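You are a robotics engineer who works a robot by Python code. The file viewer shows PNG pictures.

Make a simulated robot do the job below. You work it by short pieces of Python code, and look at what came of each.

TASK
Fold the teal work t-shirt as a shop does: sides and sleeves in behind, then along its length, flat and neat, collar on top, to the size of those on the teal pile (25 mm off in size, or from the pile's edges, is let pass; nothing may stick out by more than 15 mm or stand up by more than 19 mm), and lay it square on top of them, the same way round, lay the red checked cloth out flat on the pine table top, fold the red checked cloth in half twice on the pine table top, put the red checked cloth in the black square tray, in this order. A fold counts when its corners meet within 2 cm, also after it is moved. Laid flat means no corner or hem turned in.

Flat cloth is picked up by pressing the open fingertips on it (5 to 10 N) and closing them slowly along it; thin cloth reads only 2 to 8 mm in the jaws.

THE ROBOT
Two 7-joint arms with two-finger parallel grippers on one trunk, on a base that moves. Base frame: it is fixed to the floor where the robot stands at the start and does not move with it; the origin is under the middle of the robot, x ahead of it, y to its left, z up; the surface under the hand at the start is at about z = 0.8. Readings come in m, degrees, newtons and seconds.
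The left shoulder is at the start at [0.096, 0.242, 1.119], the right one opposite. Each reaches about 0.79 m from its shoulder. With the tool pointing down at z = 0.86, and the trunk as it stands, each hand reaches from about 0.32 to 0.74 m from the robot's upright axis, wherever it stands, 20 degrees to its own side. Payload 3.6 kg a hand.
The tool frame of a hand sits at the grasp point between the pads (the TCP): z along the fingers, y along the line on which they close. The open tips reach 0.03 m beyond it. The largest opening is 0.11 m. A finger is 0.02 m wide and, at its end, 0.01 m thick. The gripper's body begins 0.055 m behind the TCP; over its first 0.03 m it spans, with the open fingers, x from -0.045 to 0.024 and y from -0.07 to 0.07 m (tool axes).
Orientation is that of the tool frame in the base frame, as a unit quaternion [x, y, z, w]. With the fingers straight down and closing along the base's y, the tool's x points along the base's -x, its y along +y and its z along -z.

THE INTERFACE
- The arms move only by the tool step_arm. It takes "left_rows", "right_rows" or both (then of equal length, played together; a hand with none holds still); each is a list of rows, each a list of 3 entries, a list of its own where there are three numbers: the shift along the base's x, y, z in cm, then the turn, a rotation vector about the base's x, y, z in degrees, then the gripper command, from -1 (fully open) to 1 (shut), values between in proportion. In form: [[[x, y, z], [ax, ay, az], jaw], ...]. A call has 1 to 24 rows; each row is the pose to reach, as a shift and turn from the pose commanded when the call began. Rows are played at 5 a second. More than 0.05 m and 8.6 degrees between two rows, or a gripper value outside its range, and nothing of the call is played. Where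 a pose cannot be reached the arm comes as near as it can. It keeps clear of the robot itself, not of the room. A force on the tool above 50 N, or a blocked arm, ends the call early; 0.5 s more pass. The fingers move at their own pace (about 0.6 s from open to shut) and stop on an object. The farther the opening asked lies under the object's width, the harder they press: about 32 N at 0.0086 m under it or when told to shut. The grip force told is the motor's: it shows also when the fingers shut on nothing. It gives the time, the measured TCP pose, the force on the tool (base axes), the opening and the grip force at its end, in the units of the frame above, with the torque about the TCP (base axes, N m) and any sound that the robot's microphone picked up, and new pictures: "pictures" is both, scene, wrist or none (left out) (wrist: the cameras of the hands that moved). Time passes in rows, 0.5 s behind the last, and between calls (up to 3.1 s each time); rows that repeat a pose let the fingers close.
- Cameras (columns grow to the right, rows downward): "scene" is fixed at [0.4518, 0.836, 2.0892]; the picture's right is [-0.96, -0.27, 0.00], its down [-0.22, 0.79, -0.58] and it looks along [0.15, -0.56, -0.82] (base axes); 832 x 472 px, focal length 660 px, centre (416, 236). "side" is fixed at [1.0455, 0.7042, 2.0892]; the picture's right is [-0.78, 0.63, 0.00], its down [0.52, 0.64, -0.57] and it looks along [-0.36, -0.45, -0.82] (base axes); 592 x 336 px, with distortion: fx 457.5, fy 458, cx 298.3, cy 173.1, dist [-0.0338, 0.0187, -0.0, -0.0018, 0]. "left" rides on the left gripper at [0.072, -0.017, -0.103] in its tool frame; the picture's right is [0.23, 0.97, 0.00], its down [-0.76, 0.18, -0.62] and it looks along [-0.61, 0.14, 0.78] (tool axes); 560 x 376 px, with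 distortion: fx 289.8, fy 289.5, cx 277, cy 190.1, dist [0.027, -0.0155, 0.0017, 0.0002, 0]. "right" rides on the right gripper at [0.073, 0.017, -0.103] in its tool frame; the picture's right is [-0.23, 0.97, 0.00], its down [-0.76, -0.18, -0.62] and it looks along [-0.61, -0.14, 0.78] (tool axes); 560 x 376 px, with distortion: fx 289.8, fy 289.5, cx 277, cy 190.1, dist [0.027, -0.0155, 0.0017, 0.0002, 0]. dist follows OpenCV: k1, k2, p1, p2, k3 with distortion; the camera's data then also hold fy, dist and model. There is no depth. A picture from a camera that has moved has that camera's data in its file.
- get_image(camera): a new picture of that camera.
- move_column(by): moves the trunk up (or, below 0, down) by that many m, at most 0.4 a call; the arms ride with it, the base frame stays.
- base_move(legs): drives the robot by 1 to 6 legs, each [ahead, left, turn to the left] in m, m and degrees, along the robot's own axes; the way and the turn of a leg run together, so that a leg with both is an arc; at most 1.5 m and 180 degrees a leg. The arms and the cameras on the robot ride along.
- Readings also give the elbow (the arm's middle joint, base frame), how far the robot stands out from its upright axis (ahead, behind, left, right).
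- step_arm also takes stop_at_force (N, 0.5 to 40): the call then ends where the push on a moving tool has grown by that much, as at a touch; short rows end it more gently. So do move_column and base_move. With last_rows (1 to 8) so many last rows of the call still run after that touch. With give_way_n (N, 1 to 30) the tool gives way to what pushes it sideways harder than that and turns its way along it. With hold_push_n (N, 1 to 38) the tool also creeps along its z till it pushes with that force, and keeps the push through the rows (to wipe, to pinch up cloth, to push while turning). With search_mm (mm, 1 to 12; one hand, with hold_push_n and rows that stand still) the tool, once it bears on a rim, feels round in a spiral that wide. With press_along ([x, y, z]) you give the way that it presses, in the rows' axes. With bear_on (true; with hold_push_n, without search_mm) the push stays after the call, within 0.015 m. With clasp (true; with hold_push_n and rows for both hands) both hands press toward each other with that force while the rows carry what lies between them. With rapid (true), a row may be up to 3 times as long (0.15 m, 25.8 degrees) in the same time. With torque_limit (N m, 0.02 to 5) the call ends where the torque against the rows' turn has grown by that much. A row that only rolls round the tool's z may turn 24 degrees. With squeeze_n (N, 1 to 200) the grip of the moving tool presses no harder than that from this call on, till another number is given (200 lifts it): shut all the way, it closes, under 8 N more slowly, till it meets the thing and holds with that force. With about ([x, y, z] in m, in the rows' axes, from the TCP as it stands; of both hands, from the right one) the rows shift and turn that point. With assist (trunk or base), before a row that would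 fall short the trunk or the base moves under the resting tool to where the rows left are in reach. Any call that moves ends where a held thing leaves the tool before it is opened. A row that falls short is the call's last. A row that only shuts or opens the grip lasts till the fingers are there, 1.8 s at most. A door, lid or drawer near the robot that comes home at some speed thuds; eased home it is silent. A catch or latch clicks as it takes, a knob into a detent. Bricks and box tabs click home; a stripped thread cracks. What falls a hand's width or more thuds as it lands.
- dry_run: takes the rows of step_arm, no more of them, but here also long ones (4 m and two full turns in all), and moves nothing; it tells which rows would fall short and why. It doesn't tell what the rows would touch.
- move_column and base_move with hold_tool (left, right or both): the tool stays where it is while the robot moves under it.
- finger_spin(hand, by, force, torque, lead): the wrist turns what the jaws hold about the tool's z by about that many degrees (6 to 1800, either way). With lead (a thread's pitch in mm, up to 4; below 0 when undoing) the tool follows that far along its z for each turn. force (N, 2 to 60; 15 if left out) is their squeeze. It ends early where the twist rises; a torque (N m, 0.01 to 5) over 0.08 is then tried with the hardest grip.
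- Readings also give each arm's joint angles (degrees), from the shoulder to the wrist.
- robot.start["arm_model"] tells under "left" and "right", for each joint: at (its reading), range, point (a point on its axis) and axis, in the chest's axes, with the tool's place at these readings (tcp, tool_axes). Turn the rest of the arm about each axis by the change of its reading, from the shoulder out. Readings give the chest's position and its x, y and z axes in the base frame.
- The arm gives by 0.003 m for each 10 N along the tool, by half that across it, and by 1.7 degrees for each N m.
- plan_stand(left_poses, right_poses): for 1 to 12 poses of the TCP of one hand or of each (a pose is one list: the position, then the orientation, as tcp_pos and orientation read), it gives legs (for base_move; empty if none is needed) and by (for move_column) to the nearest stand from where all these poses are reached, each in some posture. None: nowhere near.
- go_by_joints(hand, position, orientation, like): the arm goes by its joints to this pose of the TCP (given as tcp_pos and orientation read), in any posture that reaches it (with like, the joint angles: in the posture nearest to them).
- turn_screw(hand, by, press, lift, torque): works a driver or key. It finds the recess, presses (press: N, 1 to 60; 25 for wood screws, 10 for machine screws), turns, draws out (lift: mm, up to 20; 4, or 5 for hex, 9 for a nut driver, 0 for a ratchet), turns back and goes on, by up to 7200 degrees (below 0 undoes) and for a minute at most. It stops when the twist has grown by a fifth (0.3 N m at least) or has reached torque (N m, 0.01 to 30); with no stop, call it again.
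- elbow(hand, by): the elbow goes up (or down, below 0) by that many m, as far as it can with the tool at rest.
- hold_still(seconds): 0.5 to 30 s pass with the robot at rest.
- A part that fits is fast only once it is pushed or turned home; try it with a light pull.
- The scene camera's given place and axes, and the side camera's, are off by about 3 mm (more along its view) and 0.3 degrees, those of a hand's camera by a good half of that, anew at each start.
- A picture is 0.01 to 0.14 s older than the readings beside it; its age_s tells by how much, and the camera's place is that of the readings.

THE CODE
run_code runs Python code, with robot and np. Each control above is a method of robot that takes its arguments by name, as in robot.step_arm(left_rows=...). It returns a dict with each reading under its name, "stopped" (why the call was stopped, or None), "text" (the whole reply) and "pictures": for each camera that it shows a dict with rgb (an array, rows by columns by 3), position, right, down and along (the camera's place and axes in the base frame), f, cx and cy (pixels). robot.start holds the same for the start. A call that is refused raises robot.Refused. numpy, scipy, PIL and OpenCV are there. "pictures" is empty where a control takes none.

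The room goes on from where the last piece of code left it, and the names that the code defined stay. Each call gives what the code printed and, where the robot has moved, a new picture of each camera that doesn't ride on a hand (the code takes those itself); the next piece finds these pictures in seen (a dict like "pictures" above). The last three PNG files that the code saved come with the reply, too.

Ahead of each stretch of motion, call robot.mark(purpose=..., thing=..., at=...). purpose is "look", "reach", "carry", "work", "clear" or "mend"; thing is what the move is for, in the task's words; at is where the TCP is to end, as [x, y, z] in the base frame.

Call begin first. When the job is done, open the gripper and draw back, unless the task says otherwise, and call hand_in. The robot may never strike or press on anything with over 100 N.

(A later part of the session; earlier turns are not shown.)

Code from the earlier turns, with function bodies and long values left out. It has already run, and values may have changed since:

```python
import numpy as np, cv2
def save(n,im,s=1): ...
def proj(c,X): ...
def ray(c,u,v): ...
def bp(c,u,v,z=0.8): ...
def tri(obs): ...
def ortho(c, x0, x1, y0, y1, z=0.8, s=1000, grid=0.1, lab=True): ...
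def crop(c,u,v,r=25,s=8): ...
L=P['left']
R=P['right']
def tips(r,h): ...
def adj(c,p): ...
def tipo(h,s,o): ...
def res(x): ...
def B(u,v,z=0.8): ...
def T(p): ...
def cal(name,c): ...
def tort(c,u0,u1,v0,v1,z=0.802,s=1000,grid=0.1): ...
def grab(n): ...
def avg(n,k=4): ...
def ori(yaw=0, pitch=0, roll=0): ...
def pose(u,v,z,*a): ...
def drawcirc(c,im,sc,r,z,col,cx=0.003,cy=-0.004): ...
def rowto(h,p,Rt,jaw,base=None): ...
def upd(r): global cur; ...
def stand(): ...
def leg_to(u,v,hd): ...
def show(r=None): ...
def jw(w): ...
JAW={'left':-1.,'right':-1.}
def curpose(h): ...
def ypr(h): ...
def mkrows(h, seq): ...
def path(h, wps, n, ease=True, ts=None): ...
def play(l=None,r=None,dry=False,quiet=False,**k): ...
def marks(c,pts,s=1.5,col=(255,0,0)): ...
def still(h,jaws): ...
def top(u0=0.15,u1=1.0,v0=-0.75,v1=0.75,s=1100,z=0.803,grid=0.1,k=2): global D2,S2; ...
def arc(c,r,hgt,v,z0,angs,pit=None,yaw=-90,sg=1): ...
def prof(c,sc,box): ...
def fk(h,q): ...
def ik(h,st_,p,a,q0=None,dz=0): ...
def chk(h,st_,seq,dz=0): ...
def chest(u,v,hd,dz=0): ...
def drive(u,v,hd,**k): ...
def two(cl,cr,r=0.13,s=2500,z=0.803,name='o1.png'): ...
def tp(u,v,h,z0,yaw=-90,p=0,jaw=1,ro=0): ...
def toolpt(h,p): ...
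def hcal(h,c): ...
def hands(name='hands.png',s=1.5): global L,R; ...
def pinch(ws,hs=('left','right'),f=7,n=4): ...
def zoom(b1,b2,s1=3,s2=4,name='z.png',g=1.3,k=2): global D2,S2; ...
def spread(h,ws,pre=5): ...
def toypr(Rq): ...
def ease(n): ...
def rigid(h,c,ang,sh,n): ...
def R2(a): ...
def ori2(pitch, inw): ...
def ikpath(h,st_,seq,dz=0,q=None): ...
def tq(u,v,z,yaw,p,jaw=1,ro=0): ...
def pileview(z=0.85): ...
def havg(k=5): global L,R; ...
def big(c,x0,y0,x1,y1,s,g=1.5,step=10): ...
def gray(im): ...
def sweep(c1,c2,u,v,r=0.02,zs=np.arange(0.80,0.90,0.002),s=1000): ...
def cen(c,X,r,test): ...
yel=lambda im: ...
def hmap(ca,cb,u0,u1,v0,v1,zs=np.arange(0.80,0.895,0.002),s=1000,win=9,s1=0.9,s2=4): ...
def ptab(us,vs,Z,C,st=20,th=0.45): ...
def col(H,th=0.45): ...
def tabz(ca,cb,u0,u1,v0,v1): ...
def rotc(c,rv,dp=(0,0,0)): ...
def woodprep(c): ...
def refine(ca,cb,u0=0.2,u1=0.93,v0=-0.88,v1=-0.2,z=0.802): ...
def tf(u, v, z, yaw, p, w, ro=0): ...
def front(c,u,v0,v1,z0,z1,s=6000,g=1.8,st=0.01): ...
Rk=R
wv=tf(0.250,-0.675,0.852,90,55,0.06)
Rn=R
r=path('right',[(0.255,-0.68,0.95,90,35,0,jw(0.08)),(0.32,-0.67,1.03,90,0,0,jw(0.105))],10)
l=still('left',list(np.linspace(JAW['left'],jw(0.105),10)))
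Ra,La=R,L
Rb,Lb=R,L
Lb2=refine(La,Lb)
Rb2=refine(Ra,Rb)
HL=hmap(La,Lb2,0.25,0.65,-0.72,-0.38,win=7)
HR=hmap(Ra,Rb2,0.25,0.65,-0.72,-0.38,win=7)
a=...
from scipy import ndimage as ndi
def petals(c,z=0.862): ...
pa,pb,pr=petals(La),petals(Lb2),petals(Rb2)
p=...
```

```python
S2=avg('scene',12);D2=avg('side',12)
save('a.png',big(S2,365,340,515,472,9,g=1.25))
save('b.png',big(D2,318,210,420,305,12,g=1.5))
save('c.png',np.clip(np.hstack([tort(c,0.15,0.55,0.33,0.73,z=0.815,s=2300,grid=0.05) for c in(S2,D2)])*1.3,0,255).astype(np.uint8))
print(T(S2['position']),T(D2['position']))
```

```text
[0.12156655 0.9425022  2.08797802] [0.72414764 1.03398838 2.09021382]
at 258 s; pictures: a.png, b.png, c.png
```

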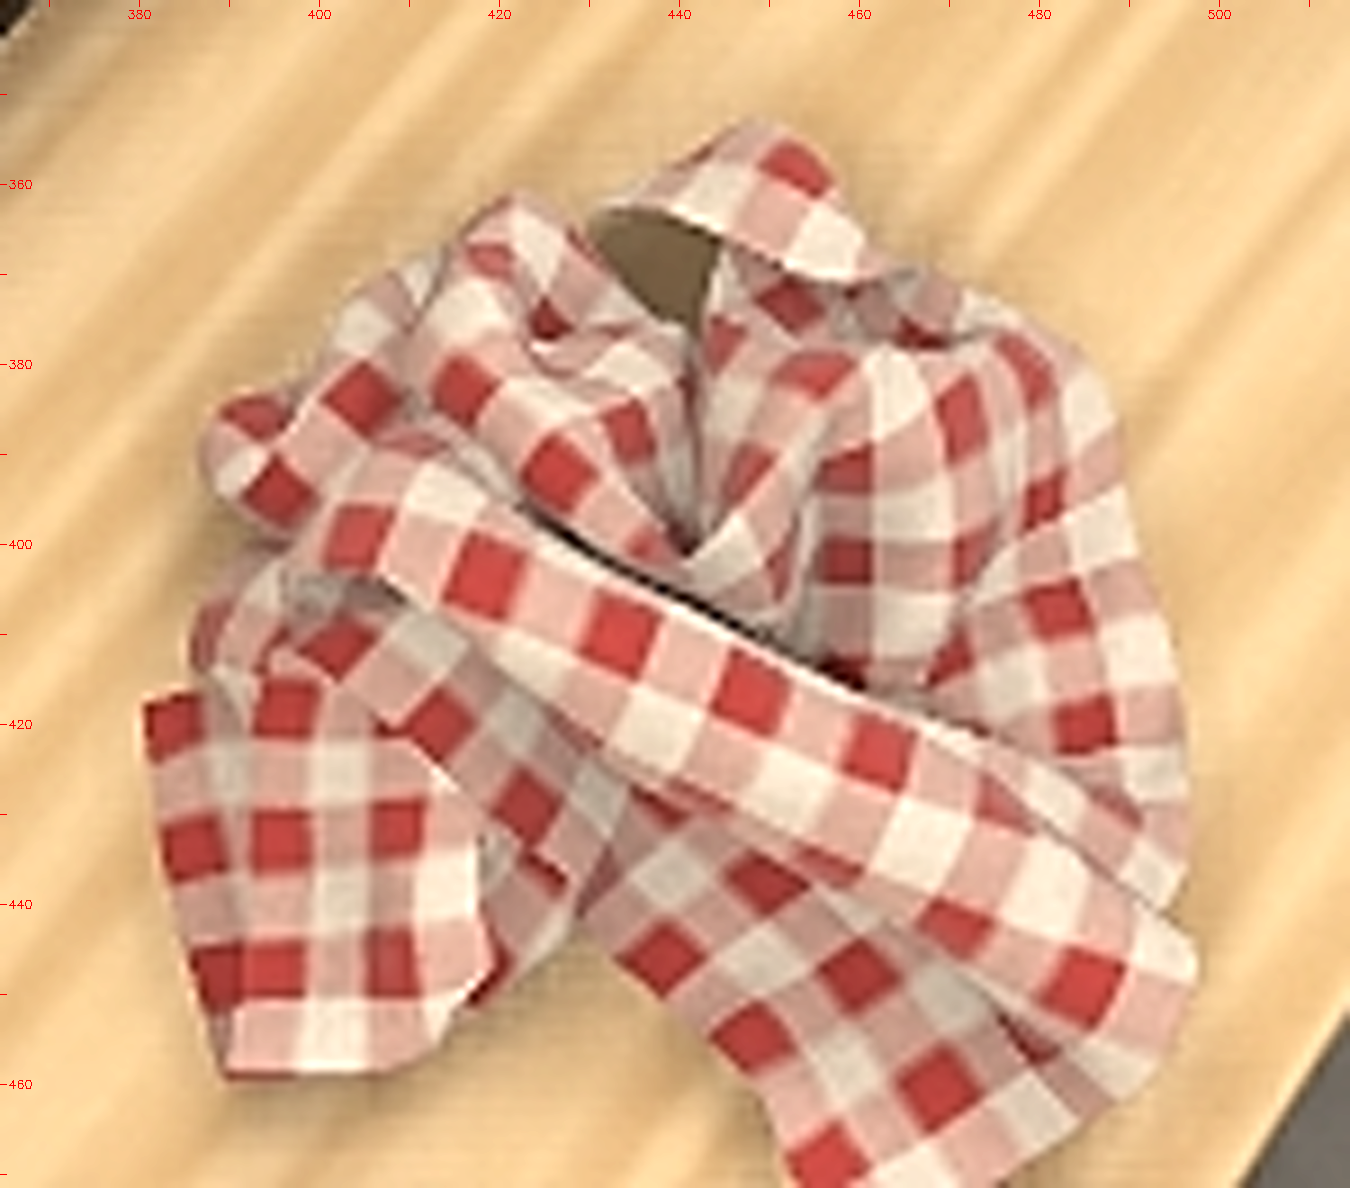

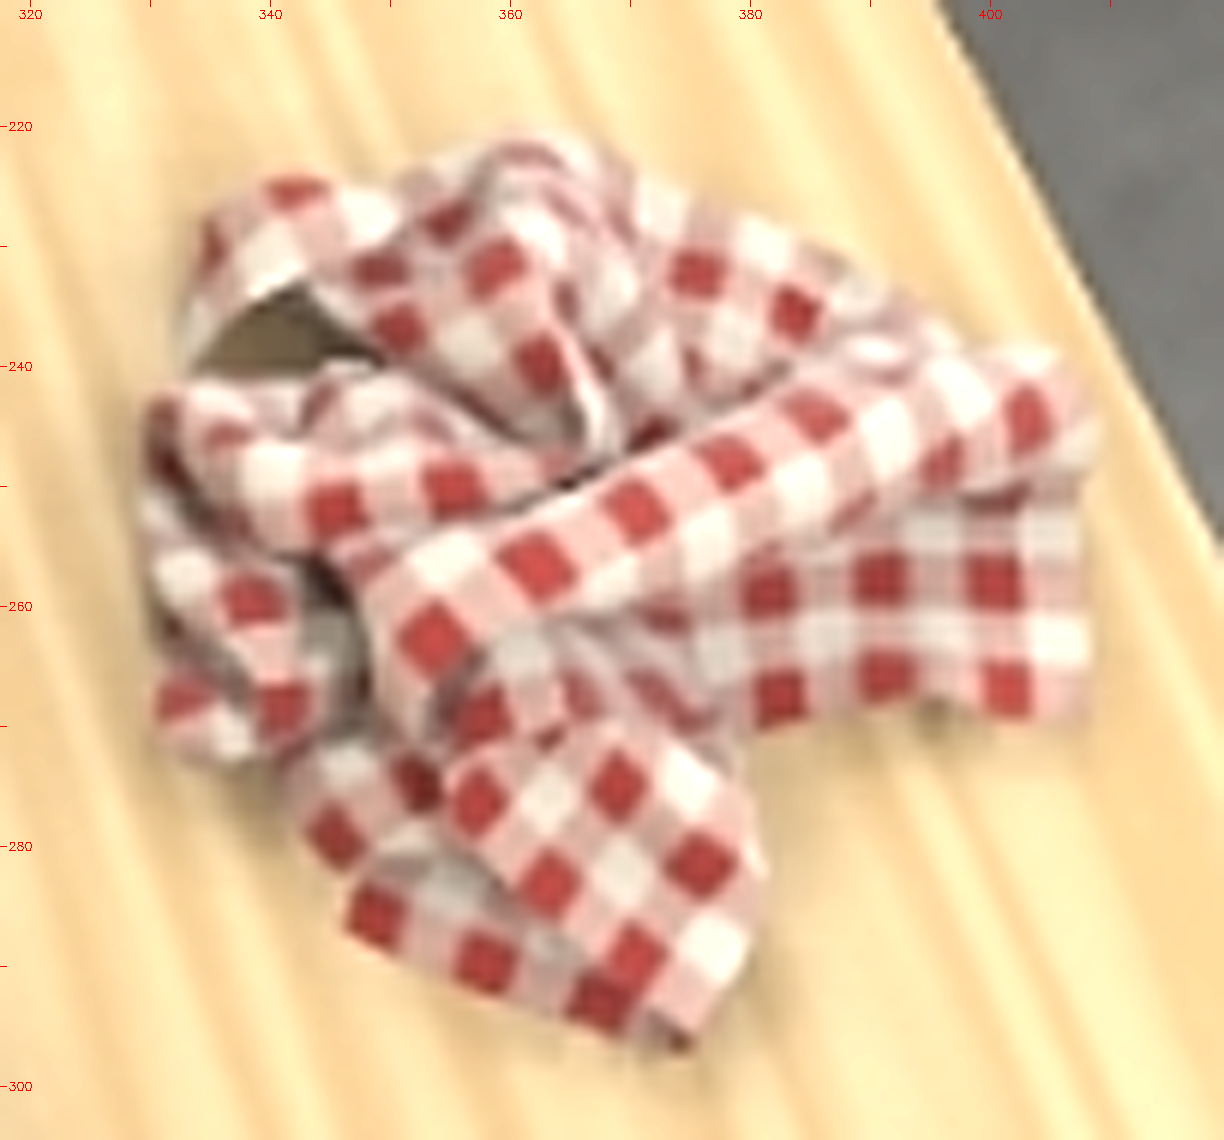

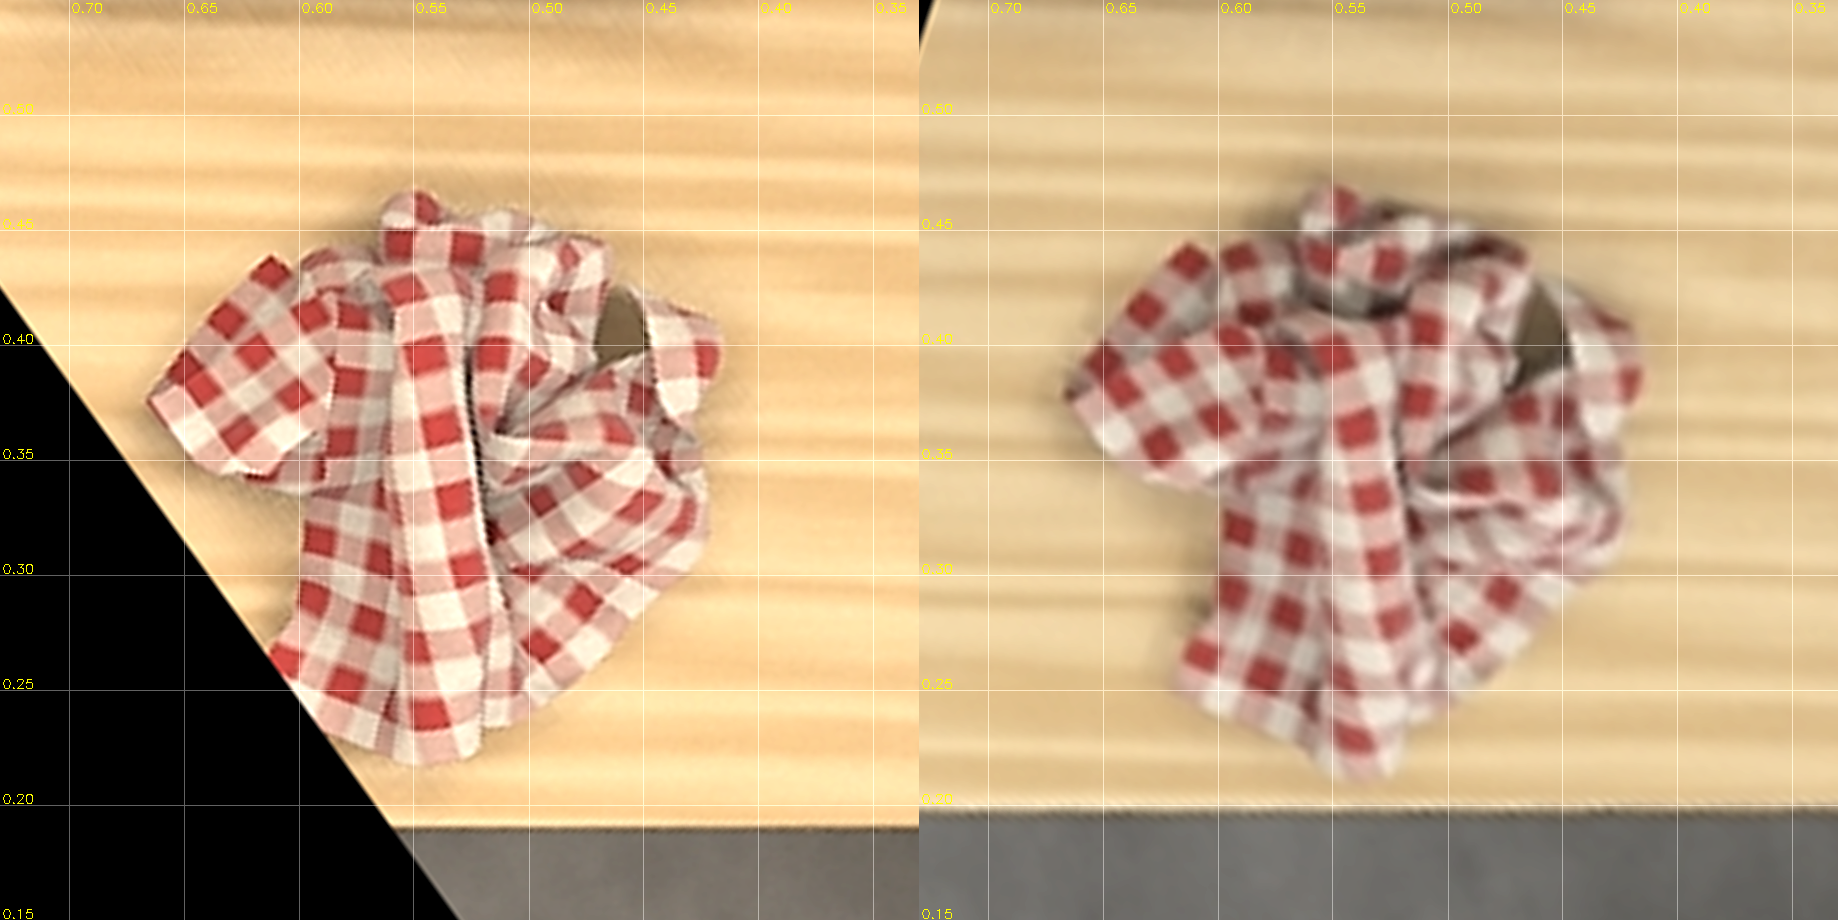

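```python
st=(-0.08,0.55,0)
chk('left',st,[((0.30,0.62,0.95),(-19,0,0)),((0.265,0.60,0.83),(-19,0,0)),((0.27,0.72,1.05),(-50,0,0))])
chk('right',st,[((0.43,0.50,1.0),(110,0,0)),((0.425,0.605,0.83),(140,0,0))])
robot.mark(purpose='reach',thing='red checked cloth',at=list(B(0.265,0.60,0.83)))
drive(*st)
l=path('left',[(0.40,0.66,1.02,-55,0,0,jw(0.07)),(0.30,0.615,0.95,-19,0,0,jw(0.05))],12)
r=path('right',[(0.45,0.44,1.0,120,0,0,jw(0.07))],12)
q=play(l,r,dry=True)
```

```text
left (0.3, 0.62, 0.95) (-19, 0, 0) [ 119.   26. -103.  124.  128.  -93.  104.] 0.0 0.0
   left (0.265, 0.6, 0.83) (-19, 0, 0) [ 102.   20. -110.  124.  104.  -87.  113.] 0.0 0.0
   left (0.27, 0.72, 1.05) (-50, 0, 0) [ 127.   48.  -90.  133.  152. -113.   72.] 0.0 0.0
   right (0.43, 0.5, 1.0) (110, 0, 0) [ 106.   18.  -82.   90.  136. -123.    5.] 0.0 0.0
   right (0.425, 0.605, 0.83) (140, 0, 0) [  85.   -0.  -85.   73.  108. -109.  -32.] 0.0 0.0
t 264.2 stopped: None stand [-0.089  0.526  0.82 ]
  left [0.573  0.6848 1.0702] ypr [-87.    3.1   0.3] F [ 0.3  0.2 -0.1] w 0.1049 g 0.0 [112.3, 9.0, -76.6, 38.9, 131.0, -131.9, -10.1]
  right [0.5556 0.4241 1.0301] ypr [93.   0.4 -0.1] F [-0.4  0.2  0.2] w 0.1058 g 0.1 [108.4, 9.3, -78.6, 47.9, 132.6, -129.4, -6.7]
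every row is in reach
at 264 s; pictures: scene, side
```

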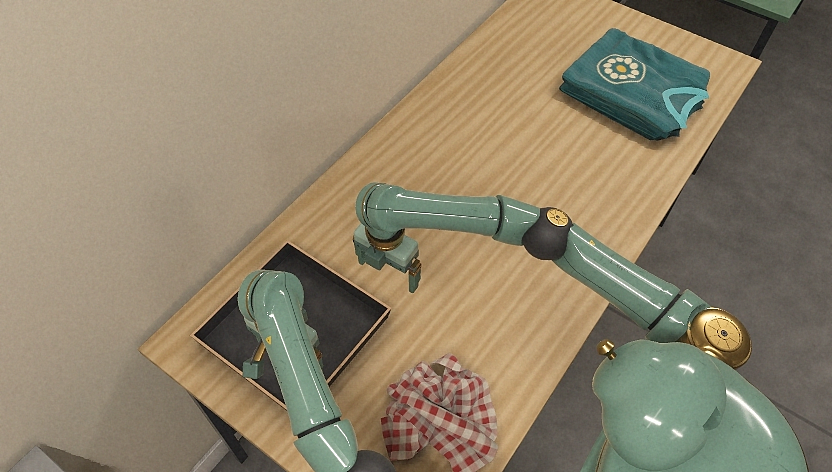

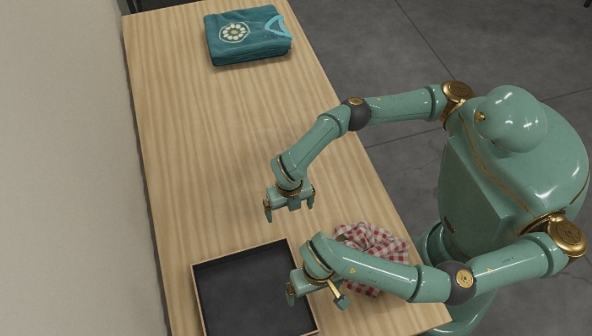

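```python
l=path('left',[(0.40,0.66,1.02,-55,0,0,jw(0.07)),(0.285,0.61,0.93,-19,0,0,jw(0.05))],12)
r=path('right',[(0.43,0.42,1.0,110,0,0,jw(0.07))],12)
robot.mark(purpose='reach',thing='red checked cloth',at=list(B(0.265,0.60,0.83)))
play(l,r);havg(6)
save('h.png',np.clip(cv2.resize(np.hstack([L['rgb'][0:280],R['rgb'][0:280]]),None,fx=1.7,fy=1.7,interpolation=cv2.INTER_CUBIC)*1.1,0,255).astype(np.uint8))
save('c.png',np.hstack([tort(c,0.19,0.51,0.39,0.71,z=0.806,s=3000,grid=0.02) for c in(L,R)]))
```

```text
t 267.0 stopped: None stand [-0.089  0.526  0.82 ]
  left [0.2843 0.6097 0.9304] ypr [-19.2   0.2   0.1] F [ 0.4 -0.1 -0.1] w 0.0498 g 0.0 [114.9, 28.1, -101.8, 126.4, 123.8, -94.5, 104.8]
  right [0.4297 0.4191 1.0003] ypr [110.   -0.2  -0.2] F [-0.1 -0.1  0. ] w 0.0699 g 0.0 [105.2, 28.1, -80.5, 95.2, 138.0, -125.7, 2.8]
  >> ["left joints allow a turn about the tool's z of: [320.0, -120.0]", "right joints allow a turn about the tool's z of: [220.0, -200.0]"]
at 267 s; pictures: scene, side, h.png, c.png
```

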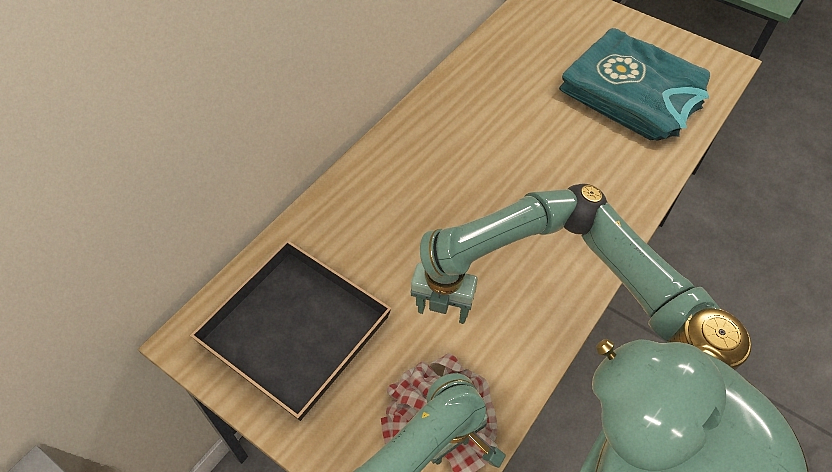

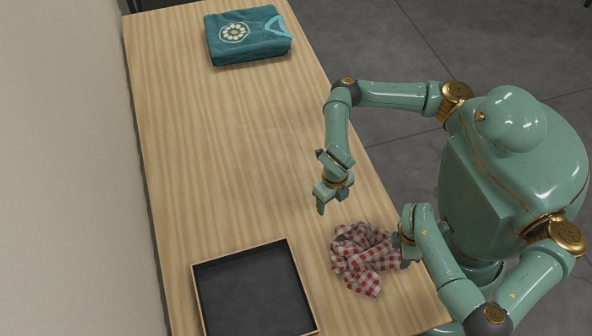

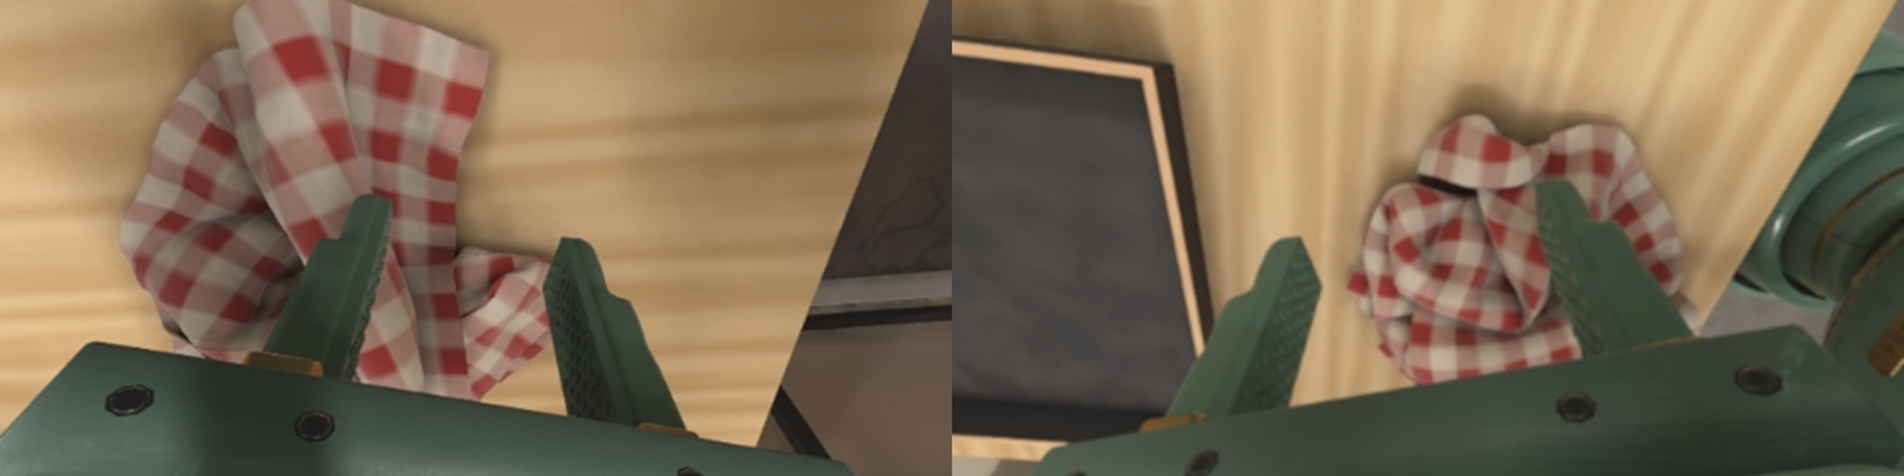

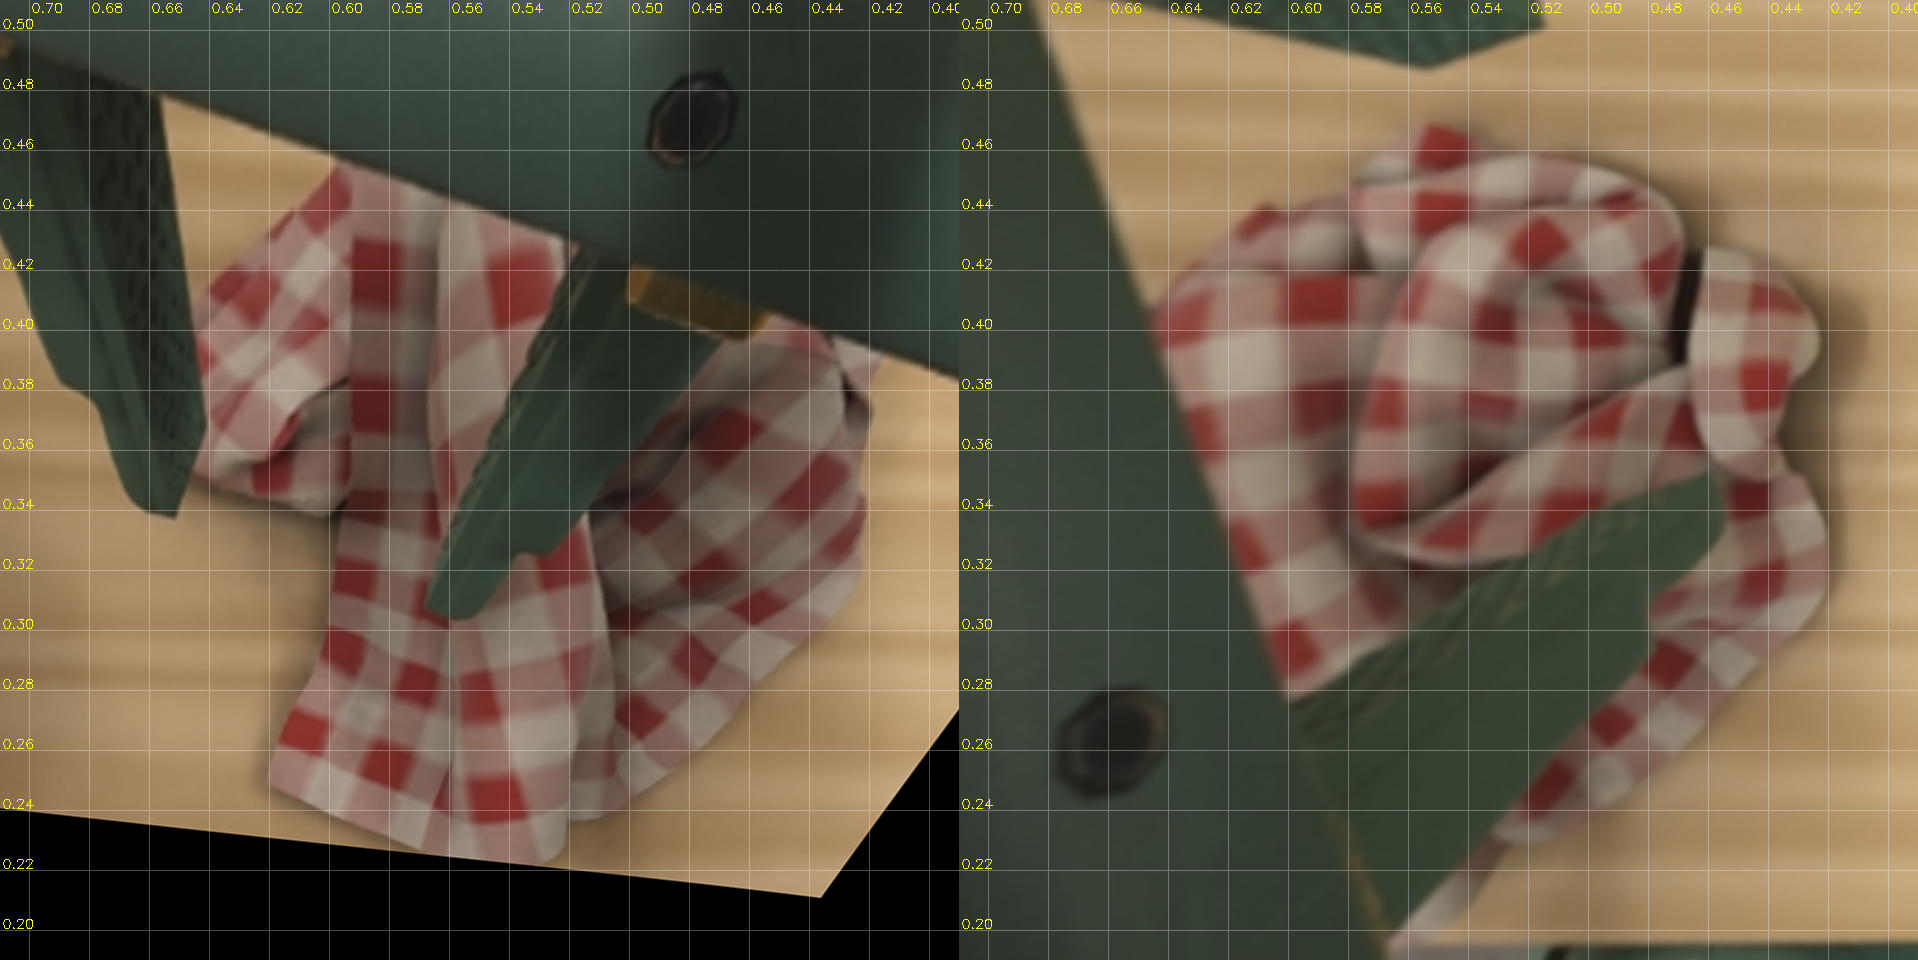

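```python
wA=(0.2505,0.592,0.837,-23,0,0,jw(0.034))
l=path('left',[(0.256,0.595,0.87,-23,0,0,jw(0.036)),wA],6)
q=play(l=l,dry=True)
if 'every row' in q['text']:
    robot.mark(purpose='reach',thing='red checked cloth',at=list(B(*wA[:3])))
    play(l=l,quiet=True);c0=hcal('left',robot.get_image(camera='left')['pictures']['left'])
    save('a.png',np.clip(cv2.resize(c0['rgb'][0:260,100:460],None,fx=3.5,fy=3.5,interpolation=cv2.INTER_CUBIC)*1.5,0,255).astype(np.uint8));show()
```

```text
every row is in reach
  >> ["left joints allow a turn about the tool's z of: [310.0, -60.0]"]
t 268.6 stopped: None stand [-0.089  0.526  0.82 ]
  left [0.251  0.592  0.8369] ypr [-22.8  -0.3   0.1] F [ 0.2 -0.2 -0.1] w 0.0349 g 0.0 [101.7, 22.6, -108.3, 127.5, 105.1, -90.4, 109.3]
  right [0.43   0.4198 1.0001] ypr [110.   -0.2  -0.2] F [-0.3  0.3  0.2] w 0.0699 g 0.0 [105.3, 28.0, -80.6, 95.1, 138.0, -125.7, 2.9]
at 269 s; pictures: scene, side, a.png
```

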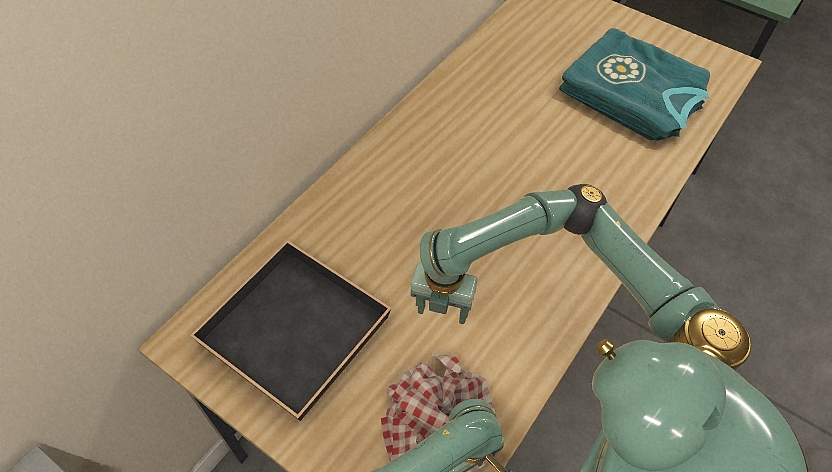

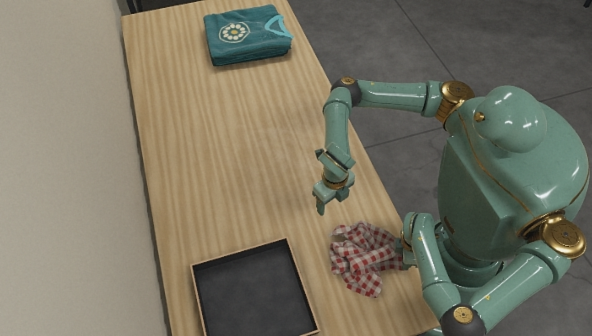

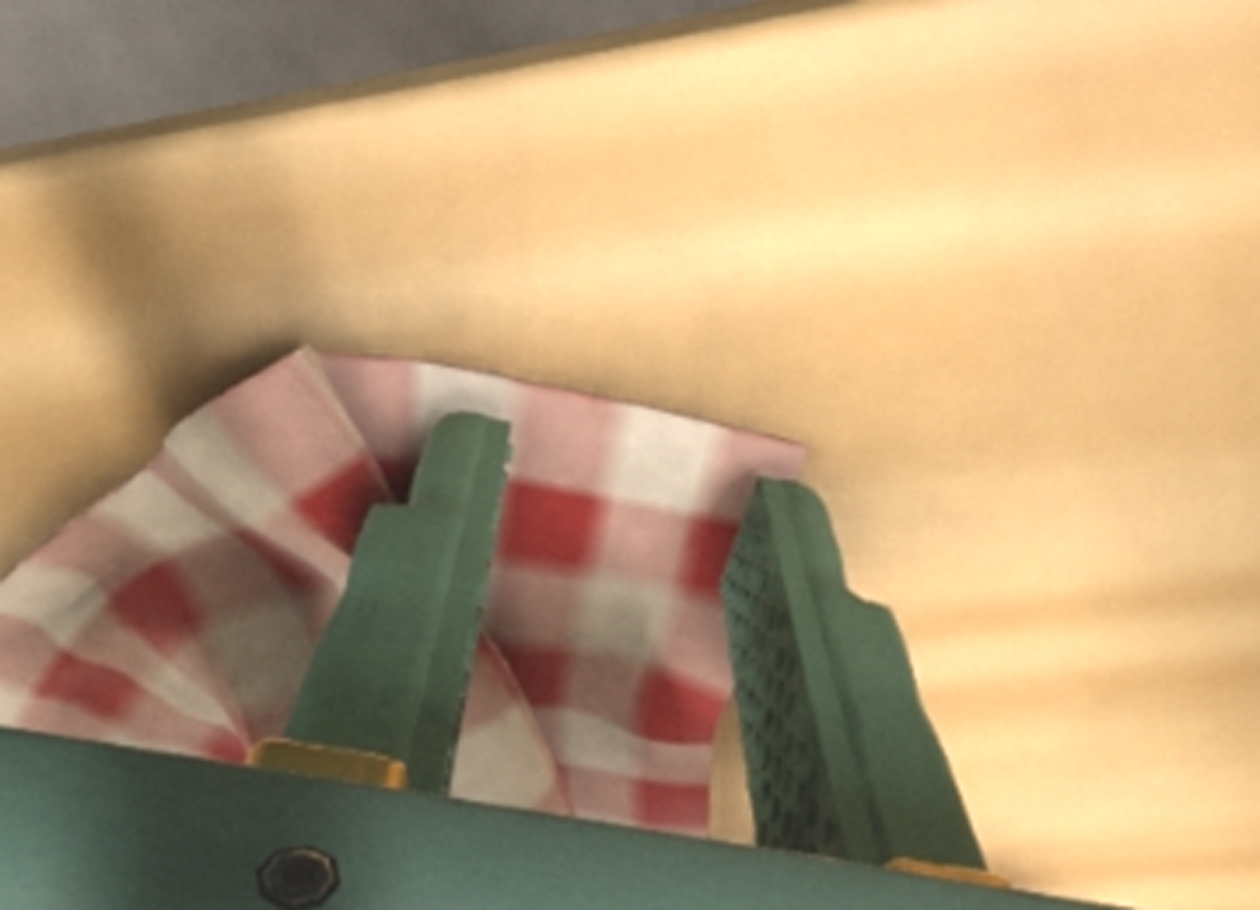

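```python
robot.mark(purpose='work',thing='red checked cloth',at=list(B(*wA[:3])))
pinch([0.028,0.021,0.014,0.007],hs=('left',),f=7,n=4)
c0=hcal('left',robot.get_image(camera='left')['pictures']['left'])
save('a.png',np.clip(cv2.resize(c0['rgb'][0:260,100:460],None,fx=3.5,fy=3.5,interpolation=cv2.INTER_CUBIC)*1.5,0,255).astype(np.uint8))
```

```text
t 270.0 stopped: None stand [-0.089  0.526  0.82 ]
  left [0.2508 0.5916 0.8308] ypr [-22.9  -0.1   0.1] F [-0.3 -0.7  7.9] w 0.0349 g 0.0 [100.8, 22.5, -108.8, 127.1, 103.8, -90.1, 109.2]
  right [0.4293 0.4195 1.0003] ypr [110.   -0.2  -0.2] F [-0.1  0.2  0.2] w 0.0699 g 0.0 [105.3, 28.0, -80.6, 95.1, 138.0, -125.6, 2.9]
  >> ["left joints allow a turn about the tool's z of: [290.0, -60.0]"]
t 272.2 stopped: None stand [-0.089  0.526  0.82 ]
  left [0.2508 0.5918 0.8307] ypr [-22.8  -0.1   0. ] F [0.  0.2 6.7] w 0.0025 g 29.8 [100.8, 22.6, -108.8, 127.2, 103.6, -90.0, 109.2]
  right [0.4294 0.4194 1.0001] ypr [110.   -0.2  -0.2] F [-0.3  0.5 -0.1] w 0.0699 g 0.1 [105.3, 28.0, -80.6, 95.1, 138.0, -125.6, 2.9]
  >> ["left joints allow a turn about the tool's z of: [290.0, -60.0]"]
at 272 s; pictures: scene, side, a.png
```

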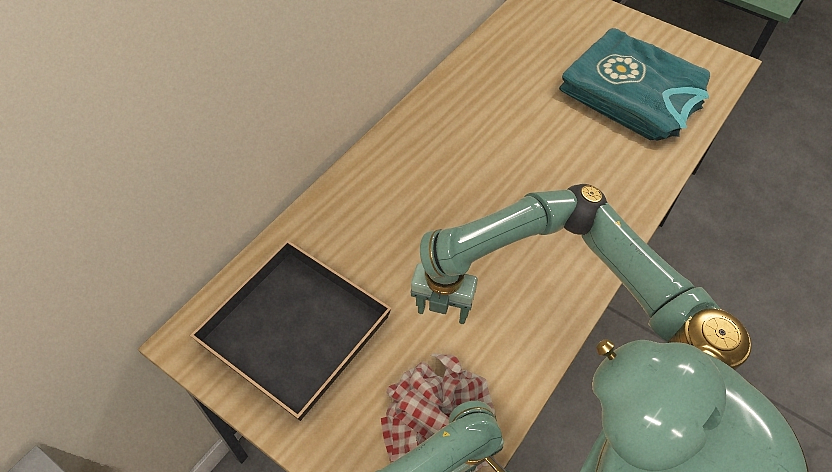

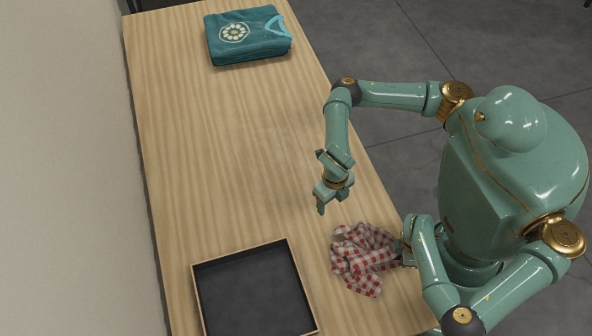

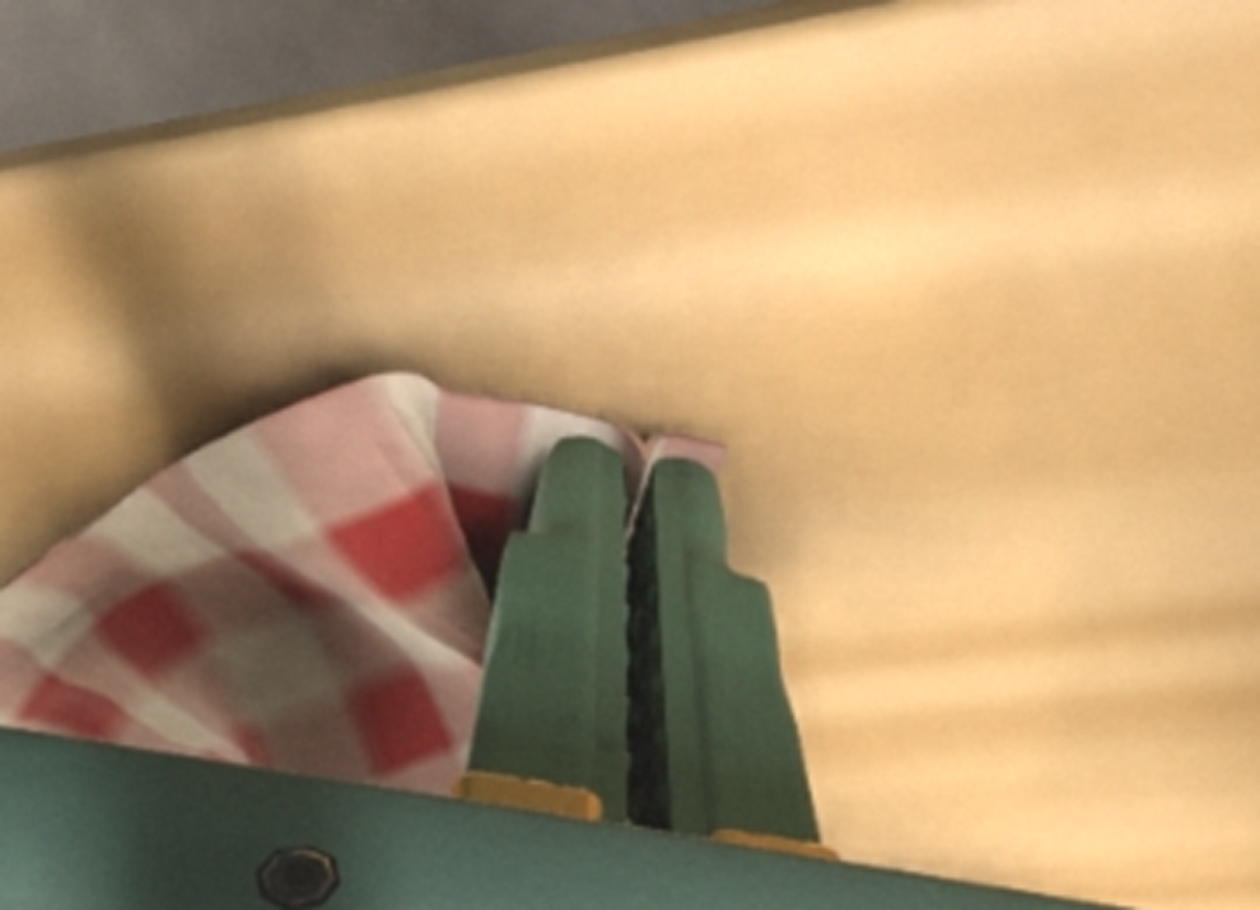

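```python
l=path('left',[(0.245,0.592,0.87,-25,0,0,1),(0.205,0.60,0.99,-50,0,0,1)],10)
r=path('right',[(0.47,0.53,0.99,135,0,0,jw(0.07))],10)
q=play(l,r,dry=True)
if 'every row' in q['text']:
    robot.mark(purpose='work',thing='red checked cloth',at=list(B(0.205,0.60,0.99)))
    play(l,r);havg(4)
    save('h.png',np.clip(cv2.resize(np.hstack([L['rgb'][0:280],R['rgb'][0:280]]),None,fx=1.7,fy=1.7,interpolation=cv2.INTER_CUBIC)*1.2,0,255).astype(np.uint8))
    zoom((340,310,540,472),(300,190,440,320),5,6)
    save('c.png',tort(R,0.25,0.57,0.41,0.73,z=0.806,s=3000,grid=0.02))
```

```text
every row is in reach
t 274.8 stopped: None stand [-0.089  0.526  0.82 ]
  left [0.2051 0.601  0.9876] ypr [-49.9  -0.   -0.1] F [ 0.6 -0.3 -0.1] w 0.0025 g 29.6 [121.2, 25.3, -91.8, 138.1, 136.2, -97.9, 90.3]
  right [0.4702 0.53   0.9893] ypr [134.9  -0.    0.5] F [-0.4  0.1  0. ] w 0.0699 g 0.1 [100.6, 5.5, -74.8, 70.0, 130.0, -129.6, -23.7]
  >> ["left joints allow a turn about the tool's z of: [300.0, -40.0]", "right joints allow a turn about the tool's z of: [230.0, -170.0]"]
at 275 s; pictures: scene, side, h.png, z.png, c.png
```

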